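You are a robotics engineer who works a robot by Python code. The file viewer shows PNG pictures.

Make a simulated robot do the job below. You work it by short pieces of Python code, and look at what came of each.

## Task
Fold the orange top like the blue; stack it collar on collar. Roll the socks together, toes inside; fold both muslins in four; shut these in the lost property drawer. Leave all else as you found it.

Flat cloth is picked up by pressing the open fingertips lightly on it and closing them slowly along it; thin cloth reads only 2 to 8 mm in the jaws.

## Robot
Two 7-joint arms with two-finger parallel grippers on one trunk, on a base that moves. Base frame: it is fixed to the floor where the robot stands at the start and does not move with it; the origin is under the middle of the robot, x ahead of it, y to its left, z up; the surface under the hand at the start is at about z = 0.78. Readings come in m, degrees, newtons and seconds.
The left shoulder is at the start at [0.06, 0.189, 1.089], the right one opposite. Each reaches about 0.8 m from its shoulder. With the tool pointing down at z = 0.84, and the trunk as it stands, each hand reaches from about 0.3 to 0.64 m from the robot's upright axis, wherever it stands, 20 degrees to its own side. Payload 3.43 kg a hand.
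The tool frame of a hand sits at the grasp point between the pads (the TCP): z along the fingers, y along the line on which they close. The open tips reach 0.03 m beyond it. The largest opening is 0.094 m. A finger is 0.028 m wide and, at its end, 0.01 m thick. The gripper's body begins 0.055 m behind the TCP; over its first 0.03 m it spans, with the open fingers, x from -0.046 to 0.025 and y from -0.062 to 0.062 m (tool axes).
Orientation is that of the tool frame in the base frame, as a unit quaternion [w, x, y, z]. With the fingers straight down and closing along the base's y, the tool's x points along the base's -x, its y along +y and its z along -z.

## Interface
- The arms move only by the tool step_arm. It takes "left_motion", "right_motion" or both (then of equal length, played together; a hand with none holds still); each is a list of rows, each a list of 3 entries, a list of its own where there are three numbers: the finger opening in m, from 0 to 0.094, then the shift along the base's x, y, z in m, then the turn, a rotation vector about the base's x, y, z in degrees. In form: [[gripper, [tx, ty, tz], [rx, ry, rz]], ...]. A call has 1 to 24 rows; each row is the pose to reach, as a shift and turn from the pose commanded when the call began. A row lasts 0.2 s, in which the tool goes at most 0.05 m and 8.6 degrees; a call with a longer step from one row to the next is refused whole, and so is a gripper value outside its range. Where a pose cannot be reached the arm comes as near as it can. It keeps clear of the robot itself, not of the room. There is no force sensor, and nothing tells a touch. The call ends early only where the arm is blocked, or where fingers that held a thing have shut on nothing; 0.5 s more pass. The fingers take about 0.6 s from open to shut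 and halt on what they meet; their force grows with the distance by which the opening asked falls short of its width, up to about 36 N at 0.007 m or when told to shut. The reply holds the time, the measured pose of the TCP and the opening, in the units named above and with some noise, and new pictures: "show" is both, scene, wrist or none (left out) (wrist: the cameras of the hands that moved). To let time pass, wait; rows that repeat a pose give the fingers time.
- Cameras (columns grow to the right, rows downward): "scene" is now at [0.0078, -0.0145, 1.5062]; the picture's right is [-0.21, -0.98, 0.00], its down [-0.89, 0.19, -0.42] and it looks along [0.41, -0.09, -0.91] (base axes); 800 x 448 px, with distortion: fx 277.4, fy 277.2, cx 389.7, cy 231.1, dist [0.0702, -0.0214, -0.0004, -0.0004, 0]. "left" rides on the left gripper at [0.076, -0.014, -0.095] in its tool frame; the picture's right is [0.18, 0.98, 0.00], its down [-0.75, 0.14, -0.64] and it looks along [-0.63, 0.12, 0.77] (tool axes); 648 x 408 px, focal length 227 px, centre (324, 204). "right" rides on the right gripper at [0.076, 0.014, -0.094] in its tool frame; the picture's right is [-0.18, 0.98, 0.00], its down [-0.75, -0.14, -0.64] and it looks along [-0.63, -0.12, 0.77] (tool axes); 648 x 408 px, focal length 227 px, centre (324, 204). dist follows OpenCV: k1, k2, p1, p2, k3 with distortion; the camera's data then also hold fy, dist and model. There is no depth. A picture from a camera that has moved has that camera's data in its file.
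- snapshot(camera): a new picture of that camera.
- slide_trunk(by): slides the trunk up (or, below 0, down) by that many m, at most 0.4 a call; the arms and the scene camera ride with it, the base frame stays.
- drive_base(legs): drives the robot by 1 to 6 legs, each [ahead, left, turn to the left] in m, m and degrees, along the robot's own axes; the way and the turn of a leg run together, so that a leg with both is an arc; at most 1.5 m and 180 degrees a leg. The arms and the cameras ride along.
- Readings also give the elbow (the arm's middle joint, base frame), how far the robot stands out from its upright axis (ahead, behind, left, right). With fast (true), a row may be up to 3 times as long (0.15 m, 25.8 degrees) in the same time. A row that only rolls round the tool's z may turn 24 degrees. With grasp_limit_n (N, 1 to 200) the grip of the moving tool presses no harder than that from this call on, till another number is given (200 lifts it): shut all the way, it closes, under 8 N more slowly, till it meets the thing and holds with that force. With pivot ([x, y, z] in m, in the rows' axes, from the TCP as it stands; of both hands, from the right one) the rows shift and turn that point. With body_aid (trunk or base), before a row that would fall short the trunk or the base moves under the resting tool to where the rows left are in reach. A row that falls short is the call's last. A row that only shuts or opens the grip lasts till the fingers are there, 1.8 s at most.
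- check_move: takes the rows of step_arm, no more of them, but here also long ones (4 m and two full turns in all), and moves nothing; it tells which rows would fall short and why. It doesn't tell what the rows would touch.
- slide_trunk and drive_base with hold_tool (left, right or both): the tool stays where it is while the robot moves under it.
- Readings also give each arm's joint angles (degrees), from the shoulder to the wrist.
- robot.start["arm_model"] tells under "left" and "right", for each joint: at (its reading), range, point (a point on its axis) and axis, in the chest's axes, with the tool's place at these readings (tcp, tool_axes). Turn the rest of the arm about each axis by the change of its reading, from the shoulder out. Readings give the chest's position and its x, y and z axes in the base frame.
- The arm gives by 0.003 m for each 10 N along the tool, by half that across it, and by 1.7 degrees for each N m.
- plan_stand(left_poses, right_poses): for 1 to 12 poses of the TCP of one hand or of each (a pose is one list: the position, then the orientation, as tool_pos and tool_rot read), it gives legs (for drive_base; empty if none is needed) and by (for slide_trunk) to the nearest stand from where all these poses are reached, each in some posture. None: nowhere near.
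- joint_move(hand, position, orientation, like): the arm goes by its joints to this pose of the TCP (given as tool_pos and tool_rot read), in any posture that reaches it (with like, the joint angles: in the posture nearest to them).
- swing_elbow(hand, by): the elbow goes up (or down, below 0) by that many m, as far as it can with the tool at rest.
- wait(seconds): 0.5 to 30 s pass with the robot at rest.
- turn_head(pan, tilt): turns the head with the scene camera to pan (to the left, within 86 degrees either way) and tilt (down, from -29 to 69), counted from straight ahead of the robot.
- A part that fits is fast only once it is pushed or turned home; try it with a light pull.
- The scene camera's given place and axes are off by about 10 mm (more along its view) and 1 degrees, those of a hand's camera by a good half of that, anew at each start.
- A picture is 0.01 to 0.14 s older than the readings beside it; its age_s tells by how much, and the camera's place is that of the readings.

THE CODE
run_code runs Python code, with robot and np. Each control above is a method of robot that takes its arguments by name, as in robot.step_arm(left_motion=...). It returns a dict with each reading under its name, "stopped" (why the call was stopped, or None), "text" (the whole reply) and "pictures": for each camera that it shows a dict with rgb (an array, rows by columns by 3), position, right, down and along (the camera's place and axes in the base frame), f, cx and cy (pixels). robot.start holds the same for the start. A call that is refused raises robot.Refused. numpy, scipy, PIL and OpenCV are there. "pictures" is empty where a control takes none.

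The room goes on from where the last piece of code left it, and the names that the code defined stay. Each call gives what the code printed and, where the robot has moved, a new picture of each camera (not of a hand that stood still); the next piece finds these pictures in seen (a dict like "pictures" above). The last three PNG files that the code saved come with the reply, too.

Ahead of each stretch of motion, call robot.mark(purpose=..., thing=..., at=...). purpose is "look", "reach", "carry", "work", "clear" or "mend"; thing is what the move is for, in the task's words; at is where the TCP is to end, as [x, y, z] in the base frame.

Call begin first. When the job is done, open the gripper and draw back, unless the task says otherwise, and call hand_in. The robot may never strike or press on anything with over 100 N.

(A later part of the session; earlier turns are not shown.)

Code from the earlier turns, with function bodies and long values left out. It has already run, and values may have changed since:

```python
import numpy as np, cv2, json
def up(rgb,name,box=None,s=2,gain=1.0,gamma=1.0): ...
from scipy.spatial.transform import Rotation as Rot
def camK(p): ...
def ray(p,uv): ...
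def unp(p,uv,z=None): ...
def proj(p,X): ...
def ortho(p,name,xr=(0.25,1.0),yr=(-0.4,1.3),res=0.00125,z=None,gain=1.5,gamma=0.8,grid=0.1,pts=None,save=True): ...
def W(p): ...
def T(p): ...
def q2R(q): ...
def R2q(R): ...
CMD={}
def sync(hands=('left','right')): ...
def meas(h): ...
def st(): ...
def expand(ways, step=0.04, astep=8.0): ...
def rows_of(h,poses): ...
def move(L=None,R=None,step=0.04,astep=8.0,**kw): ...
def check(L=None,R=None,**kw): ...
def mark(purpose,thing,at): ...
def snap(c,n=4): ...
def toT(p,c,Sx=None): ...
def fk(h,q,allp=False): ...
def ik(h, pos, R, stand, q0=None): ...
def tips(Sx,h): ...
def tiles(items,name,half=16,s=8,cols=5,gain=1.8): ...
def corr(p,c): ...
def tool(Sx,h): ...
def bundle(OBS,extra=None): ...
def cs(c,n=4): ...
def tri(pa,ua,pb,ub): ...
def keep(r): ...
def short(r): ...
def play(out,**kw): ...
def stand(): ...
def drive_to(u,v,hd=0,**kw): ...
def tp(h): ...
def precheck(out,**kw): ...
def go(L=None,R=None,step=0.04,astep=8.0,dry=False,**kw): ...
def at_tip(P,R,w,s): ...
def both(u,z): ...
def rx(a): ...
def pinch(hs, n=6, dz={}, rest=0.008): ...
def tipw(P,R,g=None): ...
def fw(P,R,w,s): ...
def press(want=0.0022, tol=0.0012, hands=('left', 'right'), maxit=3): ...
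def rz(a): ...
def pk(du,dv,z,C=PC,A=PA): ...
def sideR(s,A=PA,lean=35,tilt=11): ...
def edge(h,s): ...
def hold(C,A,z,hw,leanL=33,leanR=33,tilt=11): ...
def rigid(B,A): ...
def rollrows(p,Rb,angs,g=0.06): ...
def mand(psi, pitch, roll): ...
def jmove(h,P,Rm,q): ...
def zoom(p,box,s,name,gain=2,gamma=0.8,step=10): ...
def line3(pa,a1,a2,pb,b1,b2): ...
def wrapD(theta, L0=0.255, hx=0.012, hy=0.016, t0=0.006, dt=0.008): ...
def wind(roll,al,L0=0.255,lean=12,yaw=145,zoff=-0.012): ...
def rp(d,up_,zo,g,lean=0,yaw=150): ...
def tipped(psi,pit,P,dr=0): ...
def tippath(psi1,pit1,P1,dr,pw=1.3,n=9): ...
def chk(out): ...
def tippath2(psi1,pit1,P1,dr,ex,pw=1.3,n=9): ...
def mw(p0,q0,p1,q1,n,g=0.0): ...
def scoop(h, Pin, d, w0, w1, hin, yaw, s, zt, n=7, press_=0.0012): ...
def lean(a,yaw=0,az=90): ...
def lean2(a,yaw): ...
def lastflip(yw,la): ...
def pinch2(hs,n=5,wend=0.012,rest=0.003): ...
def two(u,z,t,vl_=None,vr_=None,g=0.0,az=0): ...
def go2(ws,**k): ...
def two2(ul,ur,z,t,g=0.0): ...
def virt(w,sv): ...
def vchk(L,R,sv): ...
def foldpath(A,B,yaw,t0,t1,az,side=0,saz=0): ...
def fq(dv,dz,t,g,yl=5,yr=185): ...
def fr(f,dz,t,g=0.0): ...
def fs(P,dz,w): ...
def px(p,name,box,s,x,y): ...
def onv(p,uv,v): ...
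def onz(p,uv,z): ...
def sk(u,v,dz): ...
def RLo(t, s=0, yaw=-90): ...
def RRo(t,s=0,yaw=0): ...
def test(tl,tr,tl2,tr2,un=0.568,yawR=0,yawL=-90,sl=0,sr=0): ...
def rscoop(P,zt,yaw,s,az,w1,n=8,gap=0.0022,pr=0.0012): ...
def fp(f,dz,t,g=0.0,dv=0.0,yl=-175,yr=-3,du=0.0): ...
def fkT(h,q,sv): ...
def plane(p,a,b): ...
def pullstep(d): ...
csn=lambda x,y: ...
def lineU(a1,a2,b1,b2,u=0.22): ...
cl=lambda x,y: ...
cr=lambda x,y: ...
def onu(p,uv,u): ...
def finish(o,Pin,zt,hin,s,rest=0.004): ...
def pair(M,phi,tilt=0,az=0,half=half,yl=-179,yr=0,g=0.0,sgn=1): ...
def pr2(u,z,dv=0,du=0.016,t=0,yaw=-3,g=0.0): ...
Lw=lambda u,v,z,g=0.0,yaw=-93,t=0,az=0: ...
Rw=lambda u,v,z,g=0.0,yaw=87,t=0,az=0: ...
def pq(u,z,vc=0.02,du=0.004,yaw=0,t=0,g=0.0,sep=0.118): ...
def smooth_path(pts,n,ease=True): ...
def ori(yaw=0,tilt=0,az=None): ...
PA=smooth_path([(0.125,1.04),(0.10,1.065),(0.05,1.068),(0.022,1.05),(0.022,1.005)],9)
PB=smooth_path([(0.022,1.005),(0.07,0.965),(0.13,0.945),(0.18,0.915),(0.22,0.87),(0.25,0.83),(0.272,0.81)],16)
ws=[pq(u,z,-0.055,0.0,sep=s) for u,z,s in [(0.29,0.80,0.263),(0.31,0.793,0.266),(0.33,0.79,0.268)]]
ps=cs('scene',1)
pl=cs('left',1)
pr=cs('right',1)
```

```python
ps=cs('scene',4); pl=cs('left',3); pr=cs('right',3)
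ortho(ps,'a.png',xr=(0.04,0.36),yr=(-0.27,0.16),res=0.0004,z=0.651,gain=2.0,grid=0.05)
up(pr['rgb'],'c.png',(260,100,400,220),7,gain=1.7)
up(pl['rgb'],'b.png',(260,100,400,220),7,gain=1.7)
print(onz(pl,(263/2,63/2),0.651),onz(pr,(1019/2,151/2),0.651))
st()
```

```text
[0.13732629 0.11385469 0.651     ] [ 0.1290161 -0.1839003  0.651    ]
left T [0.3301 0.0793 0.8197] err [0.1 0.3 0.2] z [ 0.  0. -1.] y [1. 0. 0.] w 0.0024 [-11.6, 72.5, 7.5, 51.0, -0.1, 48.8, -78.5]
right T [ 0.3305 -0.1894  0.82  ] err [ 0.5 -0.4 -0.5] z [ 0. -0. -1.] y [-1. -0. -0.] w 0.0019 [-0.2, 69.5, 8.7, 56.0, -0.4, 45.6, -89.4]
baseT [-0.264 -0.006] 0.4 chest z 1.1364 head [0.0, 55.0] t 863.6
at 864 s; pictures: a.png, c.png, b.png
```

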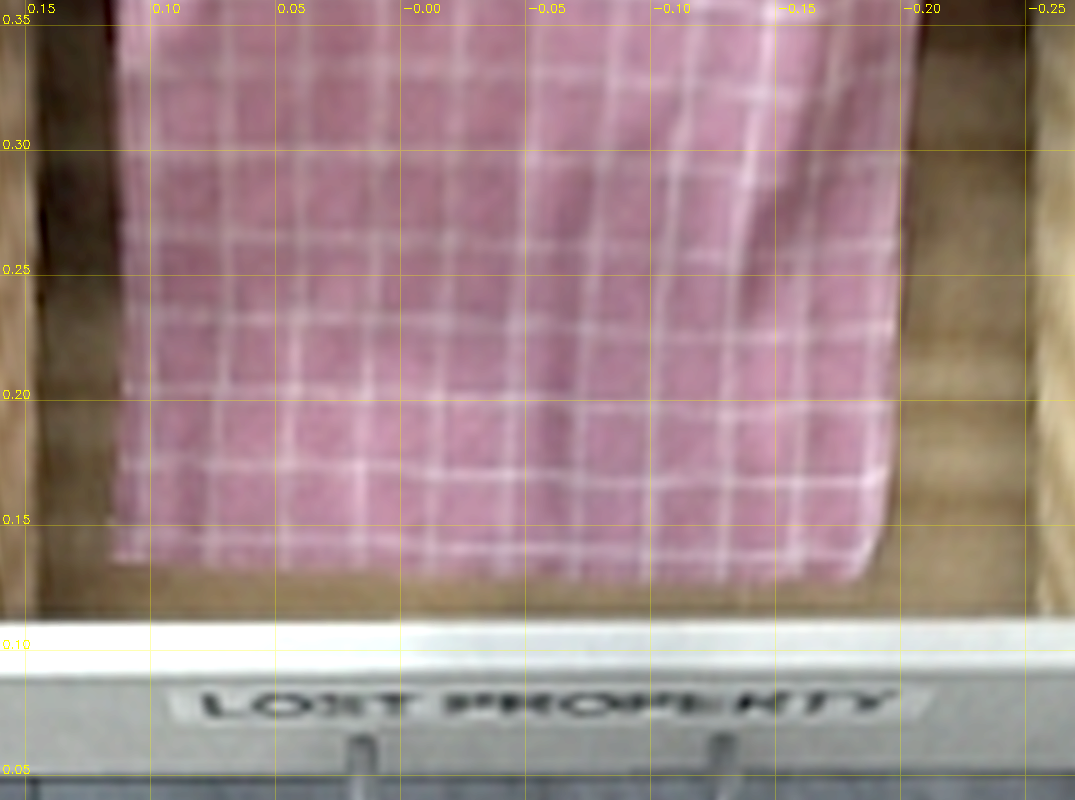

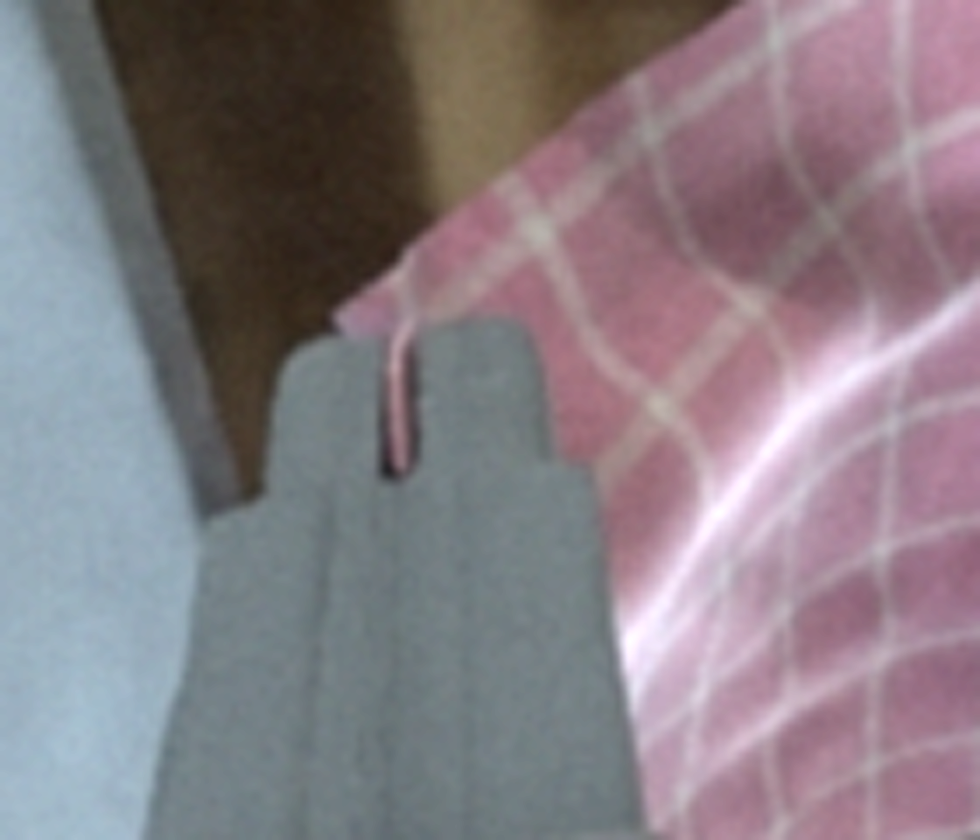

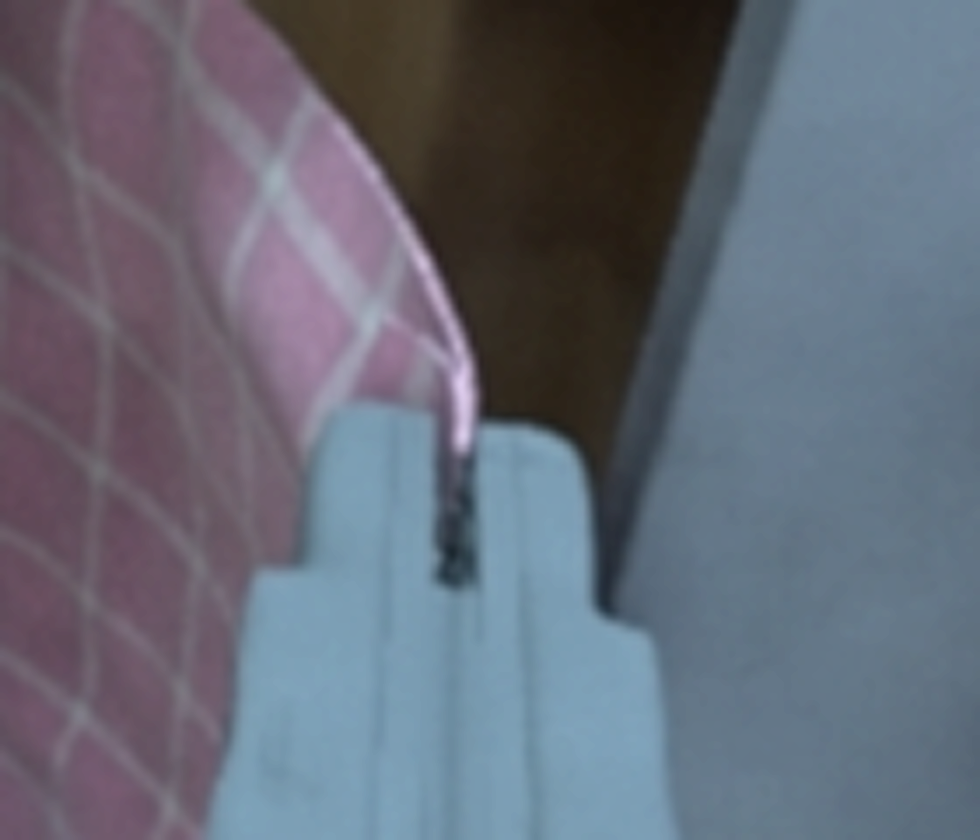

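```python
mark('work','pink muslin',[0.166,-0.038,0.695])
PC=smooth_path([(0.33,0.79,-0.055),(0.305,0.782,-0.05),(0.265,0.768,-0.044),(0.222,0.742,-0.04),(0.19,0.708,-0.038),(0.172,0.68,-0.038),(0.167,0.666,-0.038)],13)
ws=[pq(u,z,v,0.008*min(1,(i+1)/8),yaw=-1.5*min(1,(i+1)/8),sep=0.267) for i,(u,z,v) in enumerate(PC)]
go2(ws,step=0.048); st()
ps=cs('scene',2); pl=cs('left',2); pr=cs('right',2)
ortho(ps,'a.png',xr=(0.04,0.36),yr=(-0.27,0.16),res=0.0004,z=0.653,gain=2.0,grid=0.05)
up(pl['rgb'],'b.png',(120,20,480,260),3,gain=1.8)
up(pr['rgb'],'c.png',(160,20,520,260),3,gain=1.7)
```

```text
left T [0.1699 0.0955 0.6955] err [-1.1  0.  -0. ] z [-0.  0. -1.] y [ 1.   -0.02 -0.  ] w 0.0024 [-13.9, 63.8, 30.1, 75.7, -0.6, 10.3, -77.0]
right T [ 0.1632 -0.1718  0.6965] err [ 0.2 -0.3  0. ] z [ 0. -0. -1.] y [-1.    0.03 -0.  ] w 0.0019 [-3.1, 62.1, 31.2, 80.0, -1.6, 6.5, -83.7]
baseT [-0.264 -0.006] 0.4 chest z 1.1365 head [0.0, 55.0] t 866.7
at 867 s; pictures: scene, right, left, a.png, b.png, c.png
```

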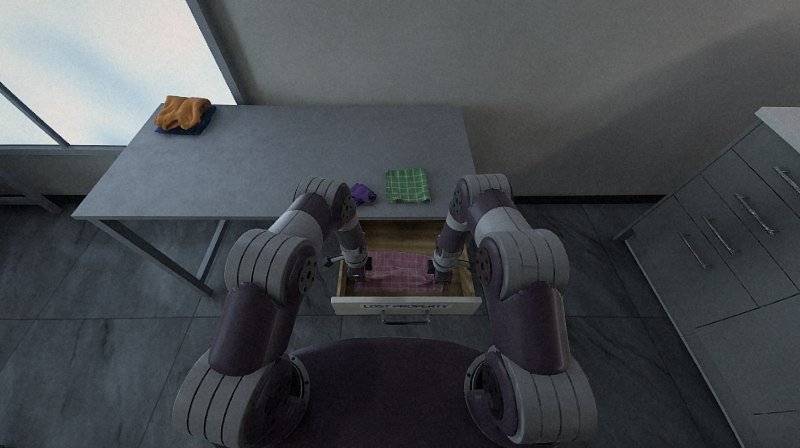

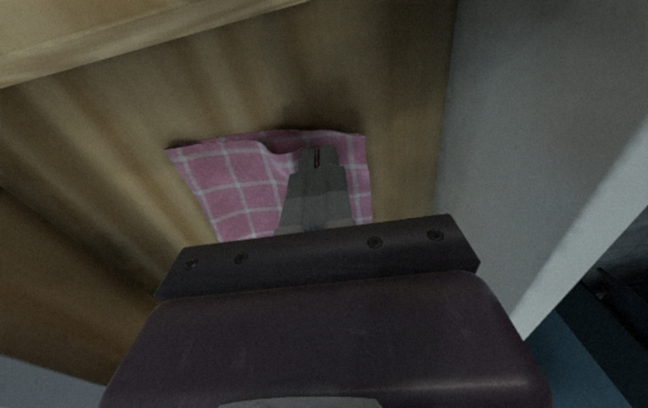

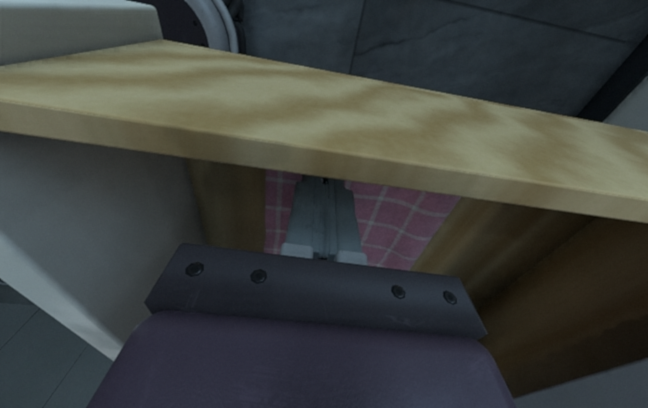

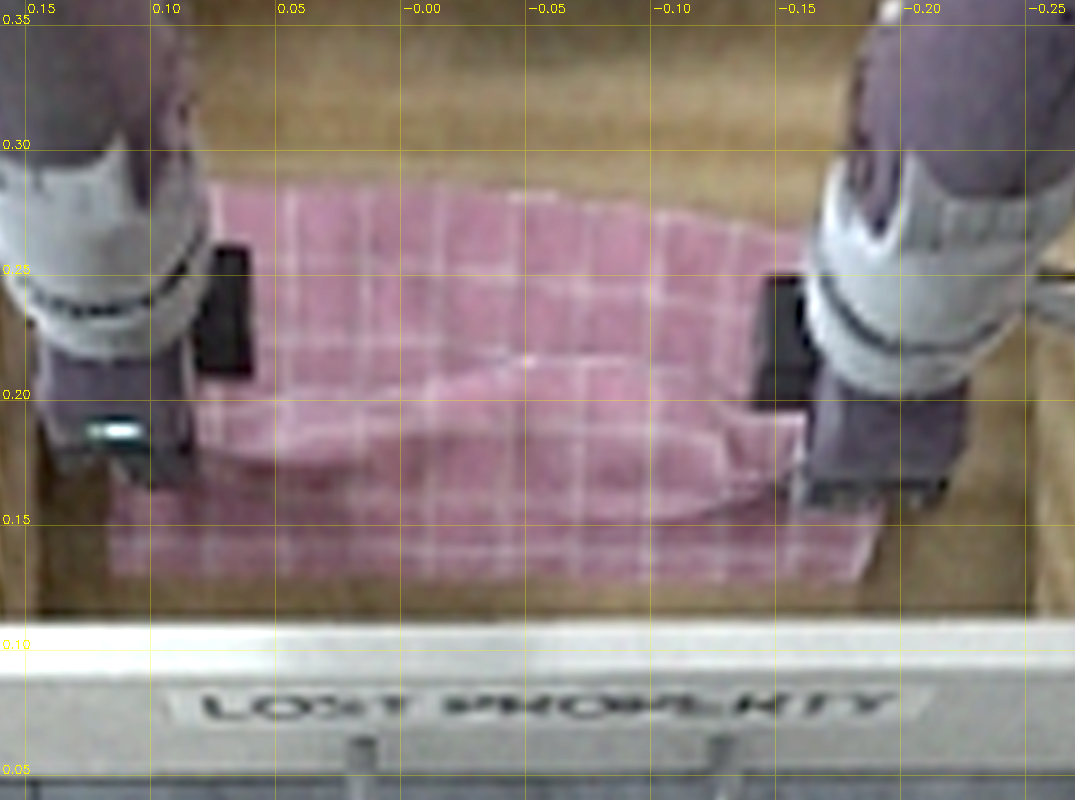

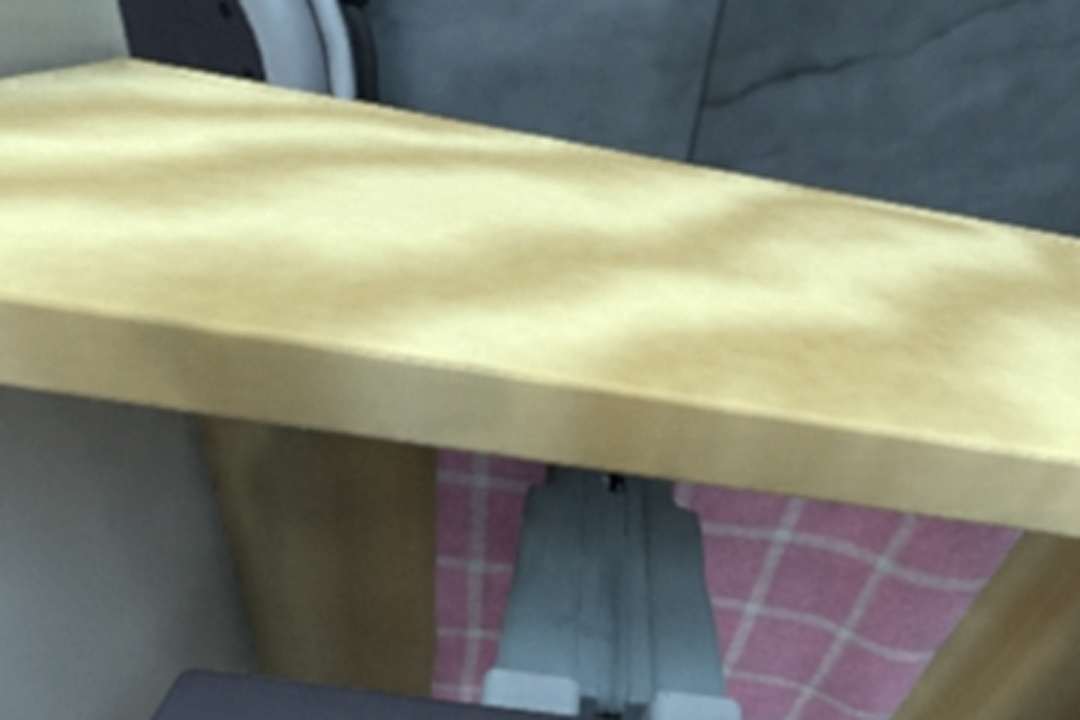

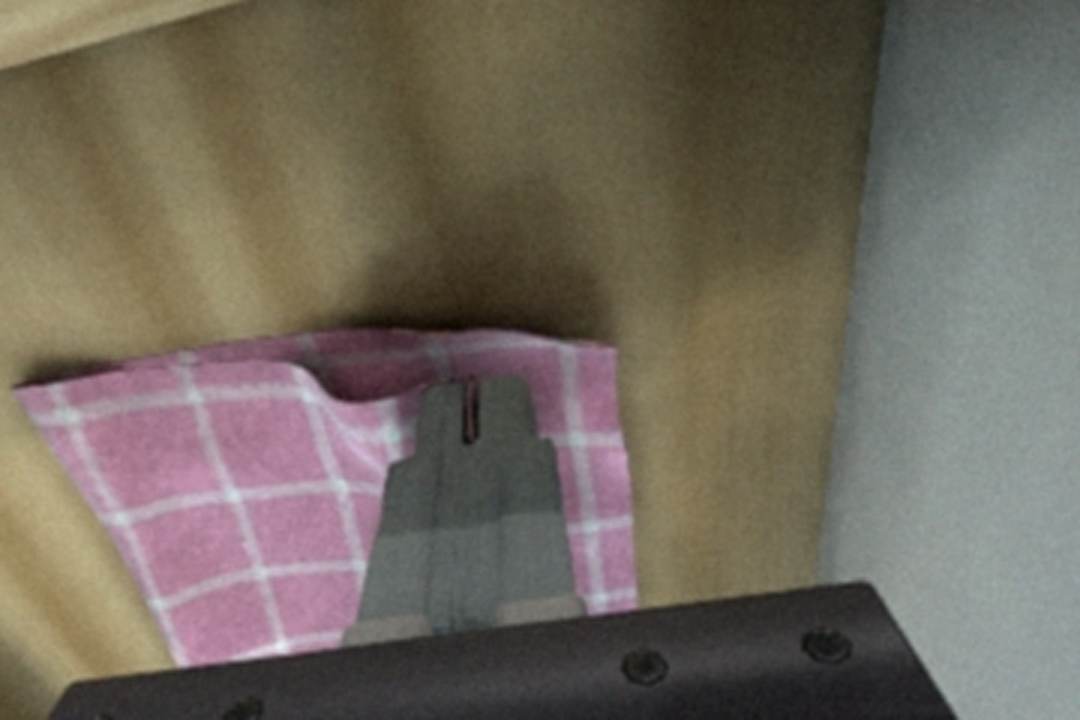

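```python
mark('work','pink muslin',[0.175,-0.038,0.69])
PC=smooth_path([(0.167,0.666,0.008),(0.2,0.712,0.0),(0.255,0.75,-0.006)],5)
PD=smooth_path([(0.255,0.75,-0.006),(0.22,0.725,-0.01),(0.19,0.692,-0.014),(0.177,0.668,-0.016),(0.175,0.658,-0.016)],8)
ws=[pq(u,z,-0.038,d,yaw=-1.5,sep=0.267) for (u,z,d) in np.r_[PC,PD]]
go2(ws,step=0.048); st()
ps=cs('scene',2); pl=cs('left',2); pr=cs('right',2)
ortho(ps,'a.png',xr=(0.04,0.36),yr=(-0.27,0.16),res=0.0004,z=0.653,gain=2.0,grid=0.05)
up(pl['rgb'],'b.png',(120,20,480,260),3,gain=1.8)
up(pr['rgb'],'c.png',(160,20,520,260),3,gain=1.7)
```

```text
left T [0.1666 0.0954 0.6876] err [-0.4 -0.1  0.1] z [-0.  0. -1.] y [ 1.   -0.02 -0.  ] w 0.0024 [-14.1, 64.8, 30.8, 74.6, -0.6, 9.7, -76.9]
right T [ 0.183  -0.1713  0.6883] err [-0.   0.2 -0.2] z [ 0. -0. -1.] y [-1.    0.03 -0.  ] w 0.0019 [-3.0, 65.6, 29.2, 74.9, -1.1, 10.1, -84.2]
baseT [-0.264 -0.006] 0.4 chest z 1.1365 head [0.0, 55.0] t 870.4
at 870 s; pictures: scene, right, left, a.png, b.png, c.png
```

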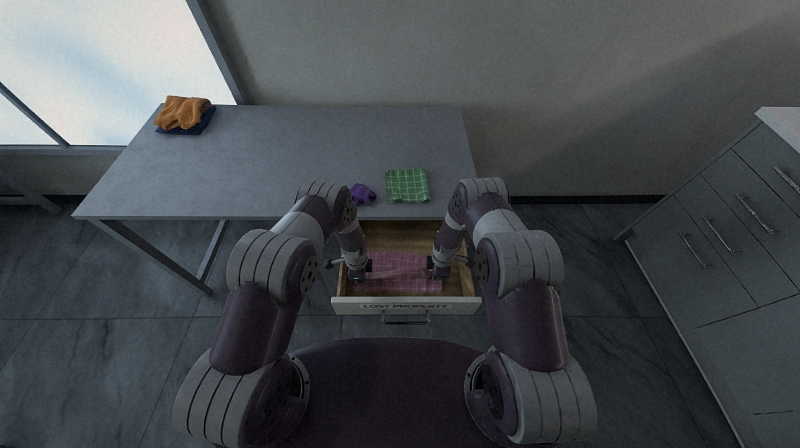

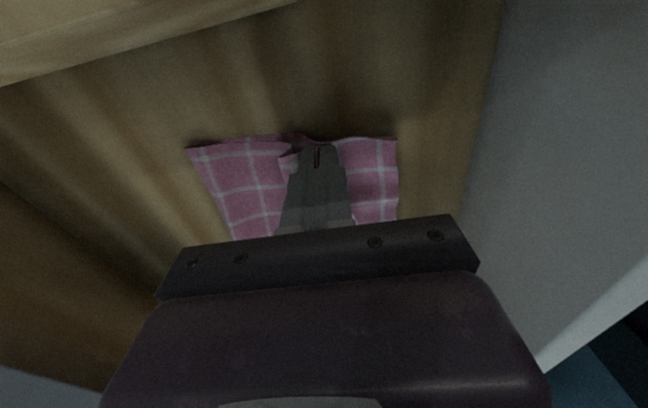

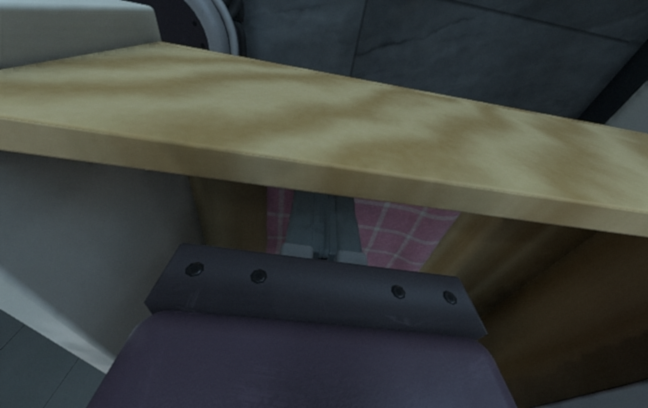

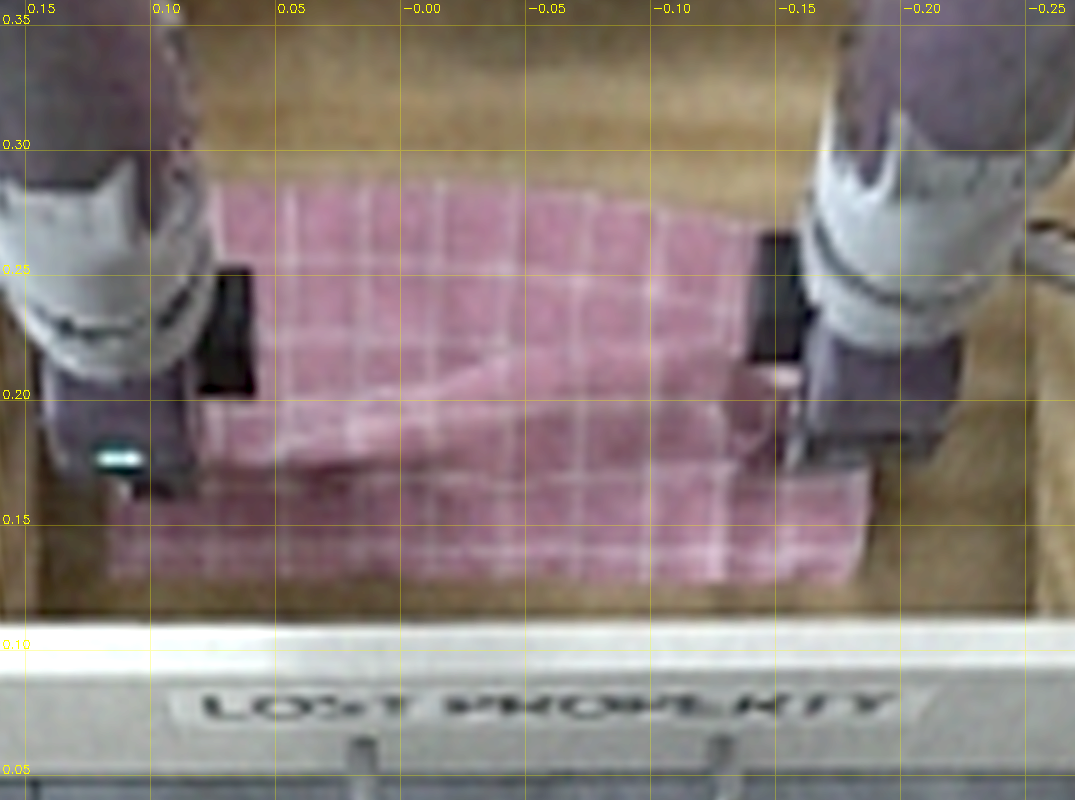

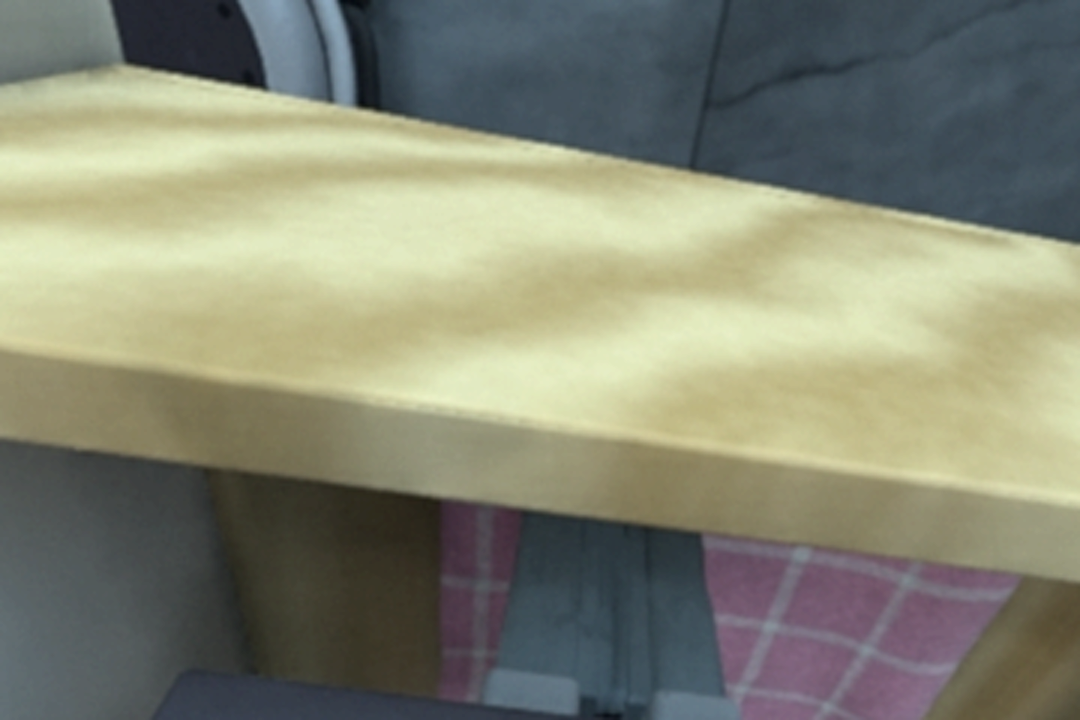

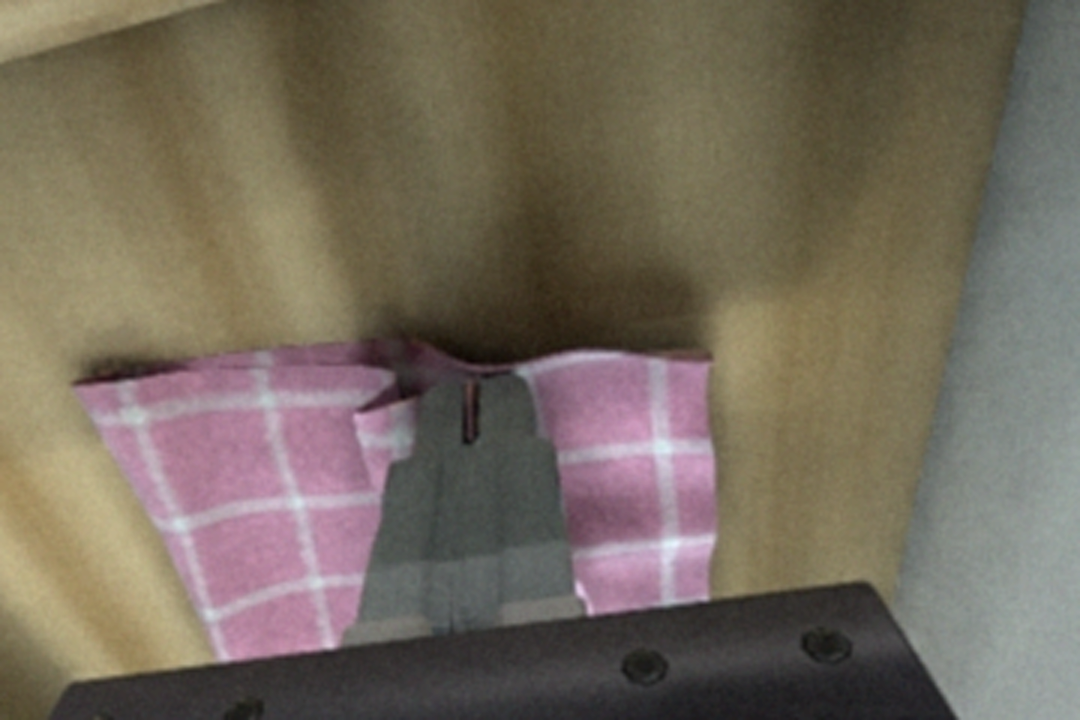

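```python
ps=cs('scene',12)
up(ps['rgb'],'a.png',(350,240,460,300),11,gain=2.3,gamma=1.1)
```

```text
at 870 s; pictures: a.png
```

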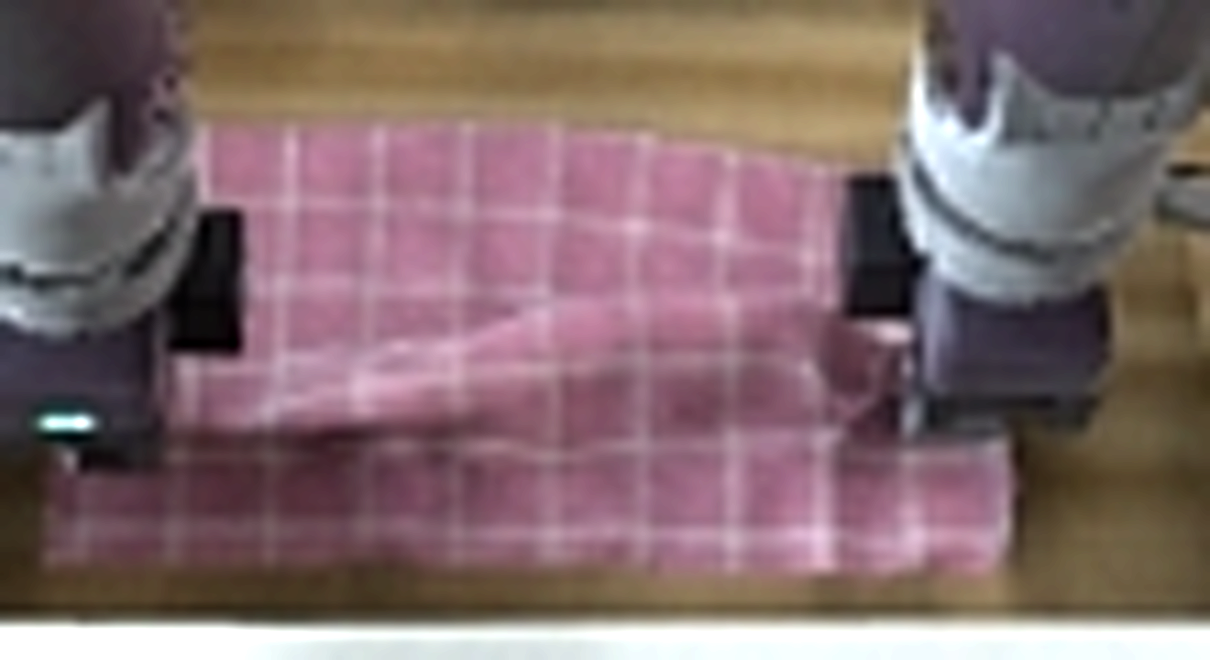

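```python
mark('work','pink muslin',[0.143,-0.038,0.68])
go2([pq(0.166,0.66,-0.038,0.0,yaw=-1.5,sep=0.268),pq(0.166,0.6495,-0.038,0.0,yaw=-1.5,sep=0.268)],step=0.008)
press(0.002)
go(L=[(CMD['left'][0]+[-0.024,0,0],)],R=[(CMD['right'][0]+[-0.024,0,0],)],step=0.006)
mark('clear','pink muslin',[0.14,-0.038,0.76])
def rel(h,du,dz,g): return (CMD[h][0]+[du,0,dz],CMD[h][1],g)
go(L=[rel('left',0,0.005,0.0),rel('left',-0.004,0.0055,0.014),rel('left',-0.008,0.006,0.024),rel('left',-0.008,0.03,0.028),rel('left',0.0,0.09,0.03)],
   R=[rel('right',0,0.005,0.0),rel('right',-0.004,0.0055,0.014),rel('right',-0.008,0.006,0.024),rel('right',-0.008,0.03,0.028),rel('right',0.0,0.09,0.03)],step=[0.01,0.002,0.002,0.012,0.03]); st()
ps=cs('scene',4); pl=cs('left',2); pr=cs('right',2)
ortho(ps,'a.png',xr=(0.04,0.36),yr=(-0.27,0.16),res=0.0004,z=0.653,gain=2.0,grid=0.05)
up(pl['rgb'],'b.png',(120,20,520,280),3,gain=1.8)
up(pr['rgb'],'c.png',(120,20,520,280),3,gain=1.7)
```

```text
press {'left': (np.float64(0.68), np.float64(1.0)), 'right': (np.float64(0.6832), np.float64(3.2))}
left T [0.1426 0.0962 0.7693] err [0.6 0.2 0.3] z [-0.  0. -1.] y [ 1.   -0.03 -0.  ] w 0.0284 [-14.8, 46.8, 33.9, 90.1, -0.5, 9.3, -76.2]
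right T [ 0.1423 -0.1726  0.7697] err [ 0.3 -0.6 -0.3] z [ 0.  0. -1.] y [-1.    0.03  0.  ] w 0.0311 [-3.0, 46.1, 33.8, 93.5, -0.2, 6.5, -84.9]
baseT [-0.264 -0.006] 0.4 chest z 1.1364 head [0.0, 55.0] t 876.0
at 876 s; pictures: scene, right, left, a.png, b.png, c.png
```

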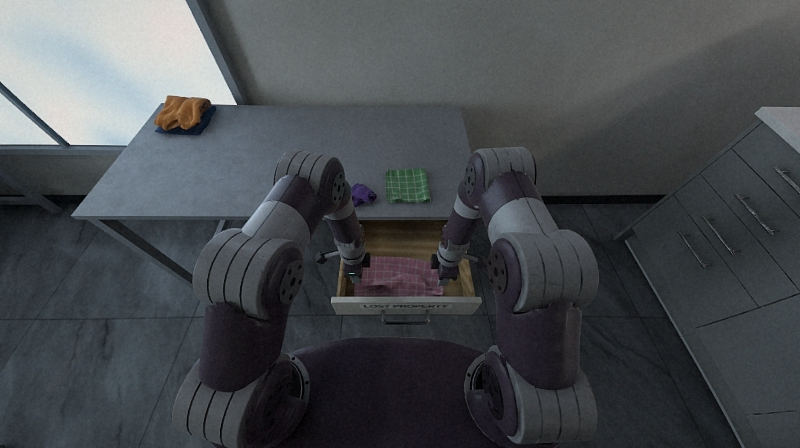

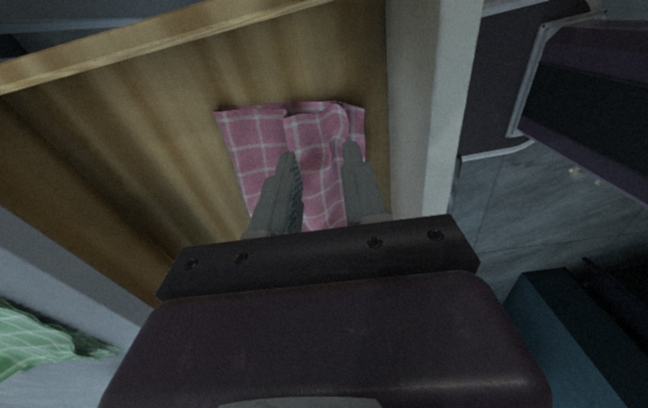

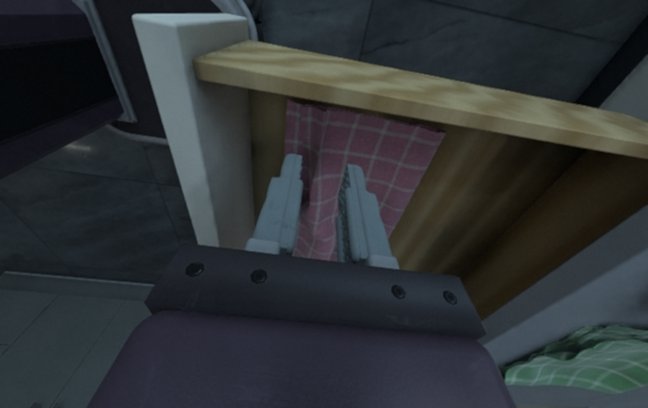

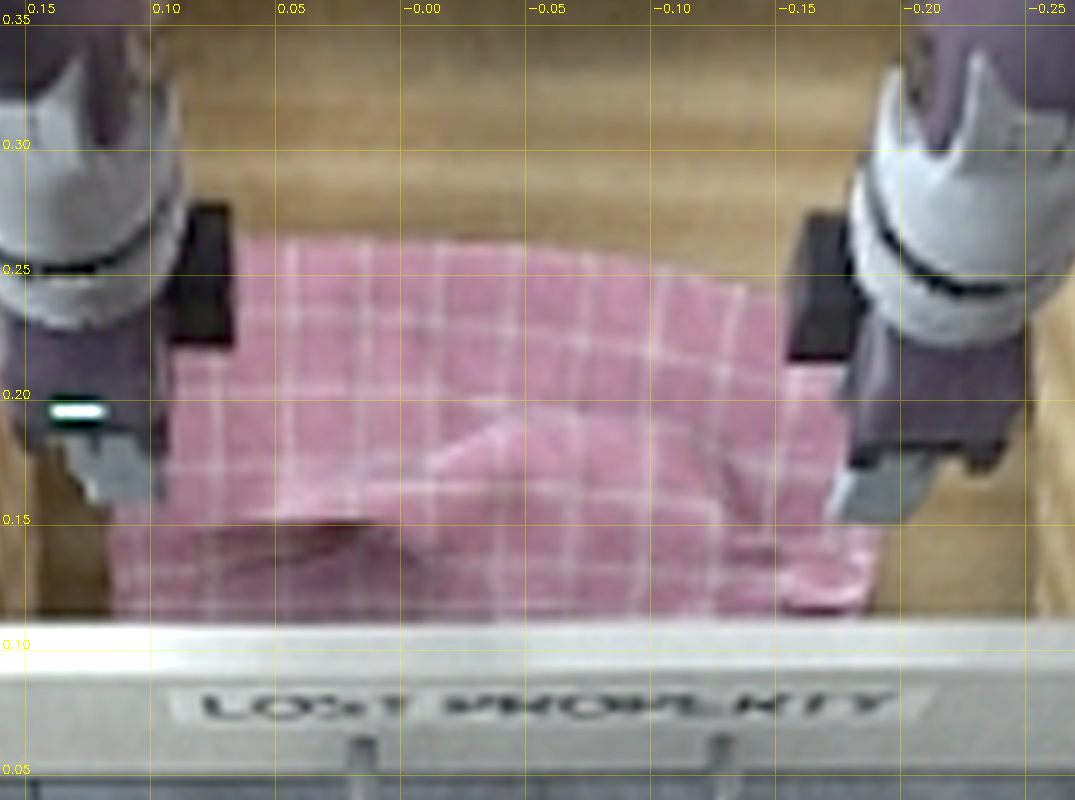

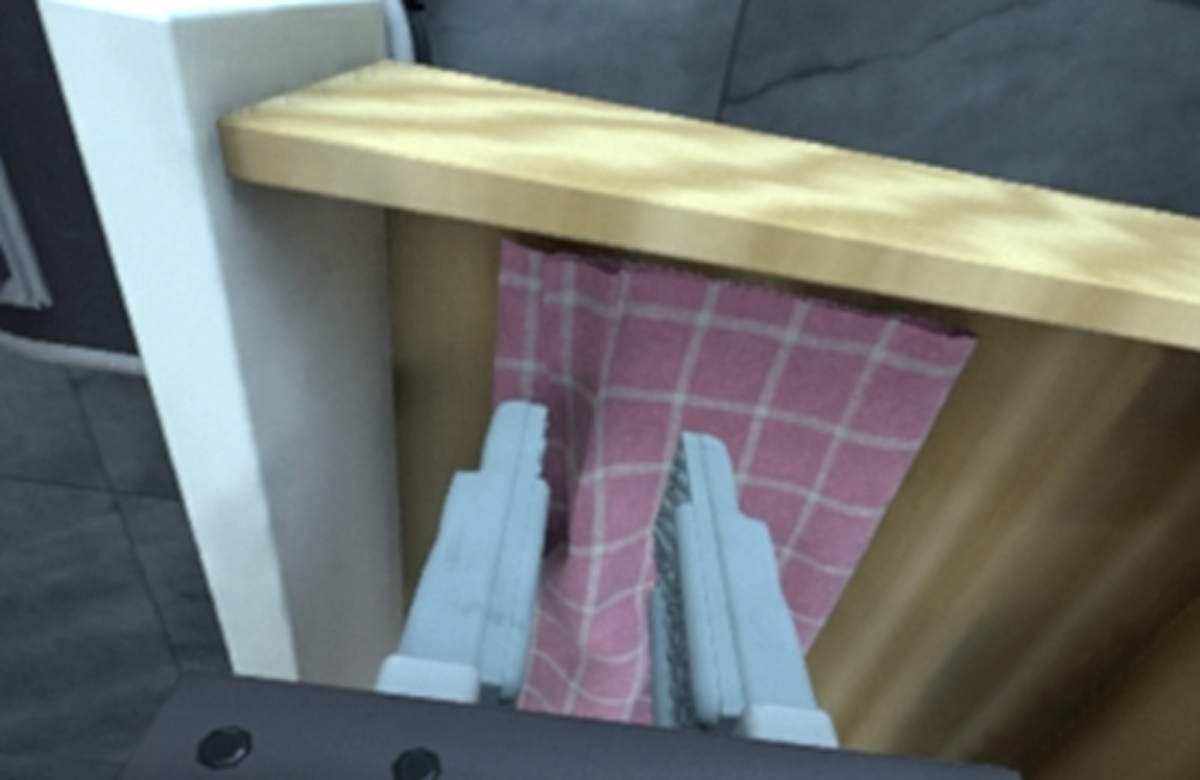

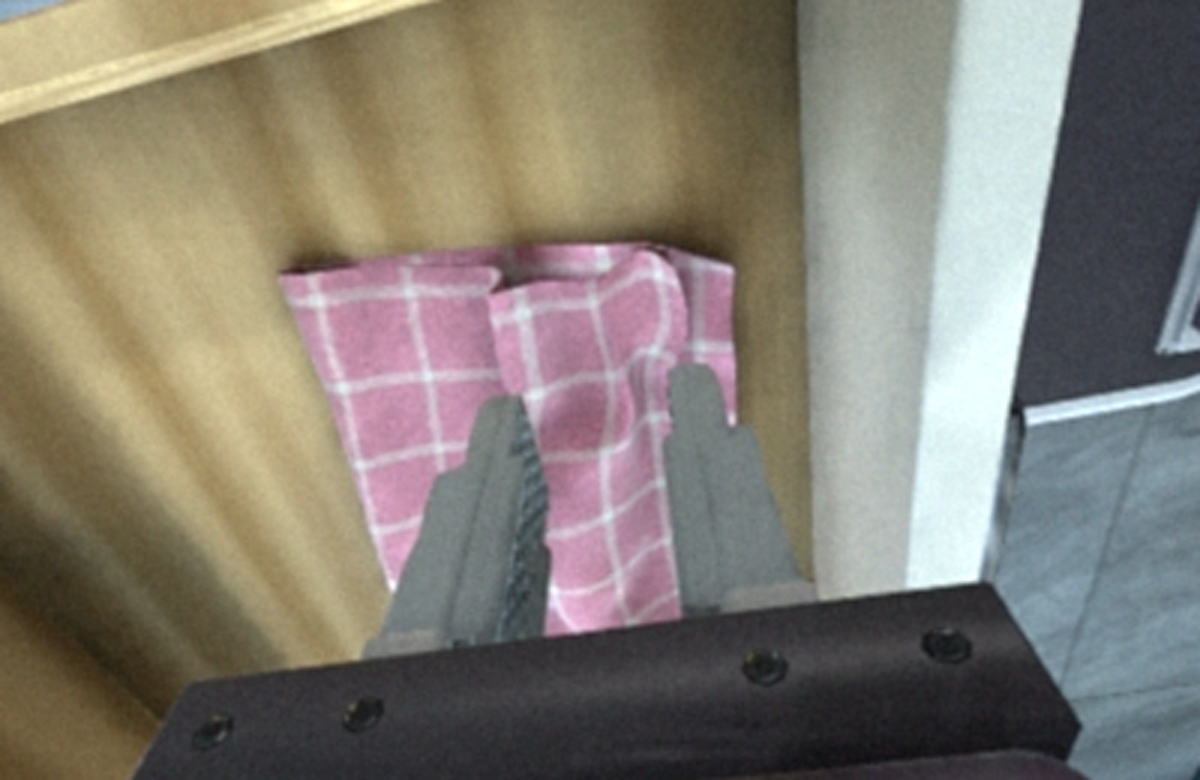

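```python
mark('reach','pink muslin',[0.186,-0.038,0.73])
def pr2(M,phi,sep,g,tL=0,tR=0):
    d=Rot.from_euler('z',phi,degrees=True).apply([sep/2,0,0]); M=np.array(M,float)
    return (tipw(M+d+[0,0,-0.0005],ori(-179+phi),g),tipw(M-d+[0,0,0.0005],ori(1+phi),g))
ws=[pr2([0.15,-0.038,0.745],70,0.22,0.04),pr2([0.172,-0.038,0.74],35,0.155,0.055),pr2([0.186,-0.038,0.72],8,0.122,0.06),pr2([0.186,-0.038,0.70],0,0.118,0.06)]
print(go2(ws+[pr2([0.186,-0.038,0.648],0,0.118,0.06)],dry=True))
go2(ws,astep=8.4); st()
ps=cs('scene',2); pl=cs('left',3); pr=cs('right',3)
ortho(pr,'a.png',xr=(0.04,0.36),yr=(-0.27,0.16),res=0.0004,z=0.653,gain=2.0,grid=0.05)
ortho(pl,'b.png',xr=(0.04,0.36),yr=(-0.27,0.16),res=0.0004,z=0.653,gain=2.0,grid=0.05)
up(ps['rgb'],'c.png',(320,190,490,330),6,gain=1.9,gamma=0.9)
```

```text
ok
True
left T [ 0.2457 -0.0345  0.73  ] err [0.7 3.5 0.5] z [-0. -0. -1.] y [ 0.03 -1.    0.  ] w 0.0583 [-26.5, 76.5, 12.9, 55.2, -0.1, 35.3, -151.8]
right T [ 0.1265 -0.0396  0.7299] err [-0.5 -1.6 -0.6] z [-0.01 -0.   -1.  ] y [-0.02  1.   -0.  ] w 0.0591 [-24.8, 54.5, 32.4, 85.2, -0.4, 8.1, 24.5]
baseT [-0.264 -0.006] 0.4 chest z 1.133 head [0.0, 55.0] t 879.6
at 880 s; pictures: scene, right, left, a.png, b.png, c.png
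```

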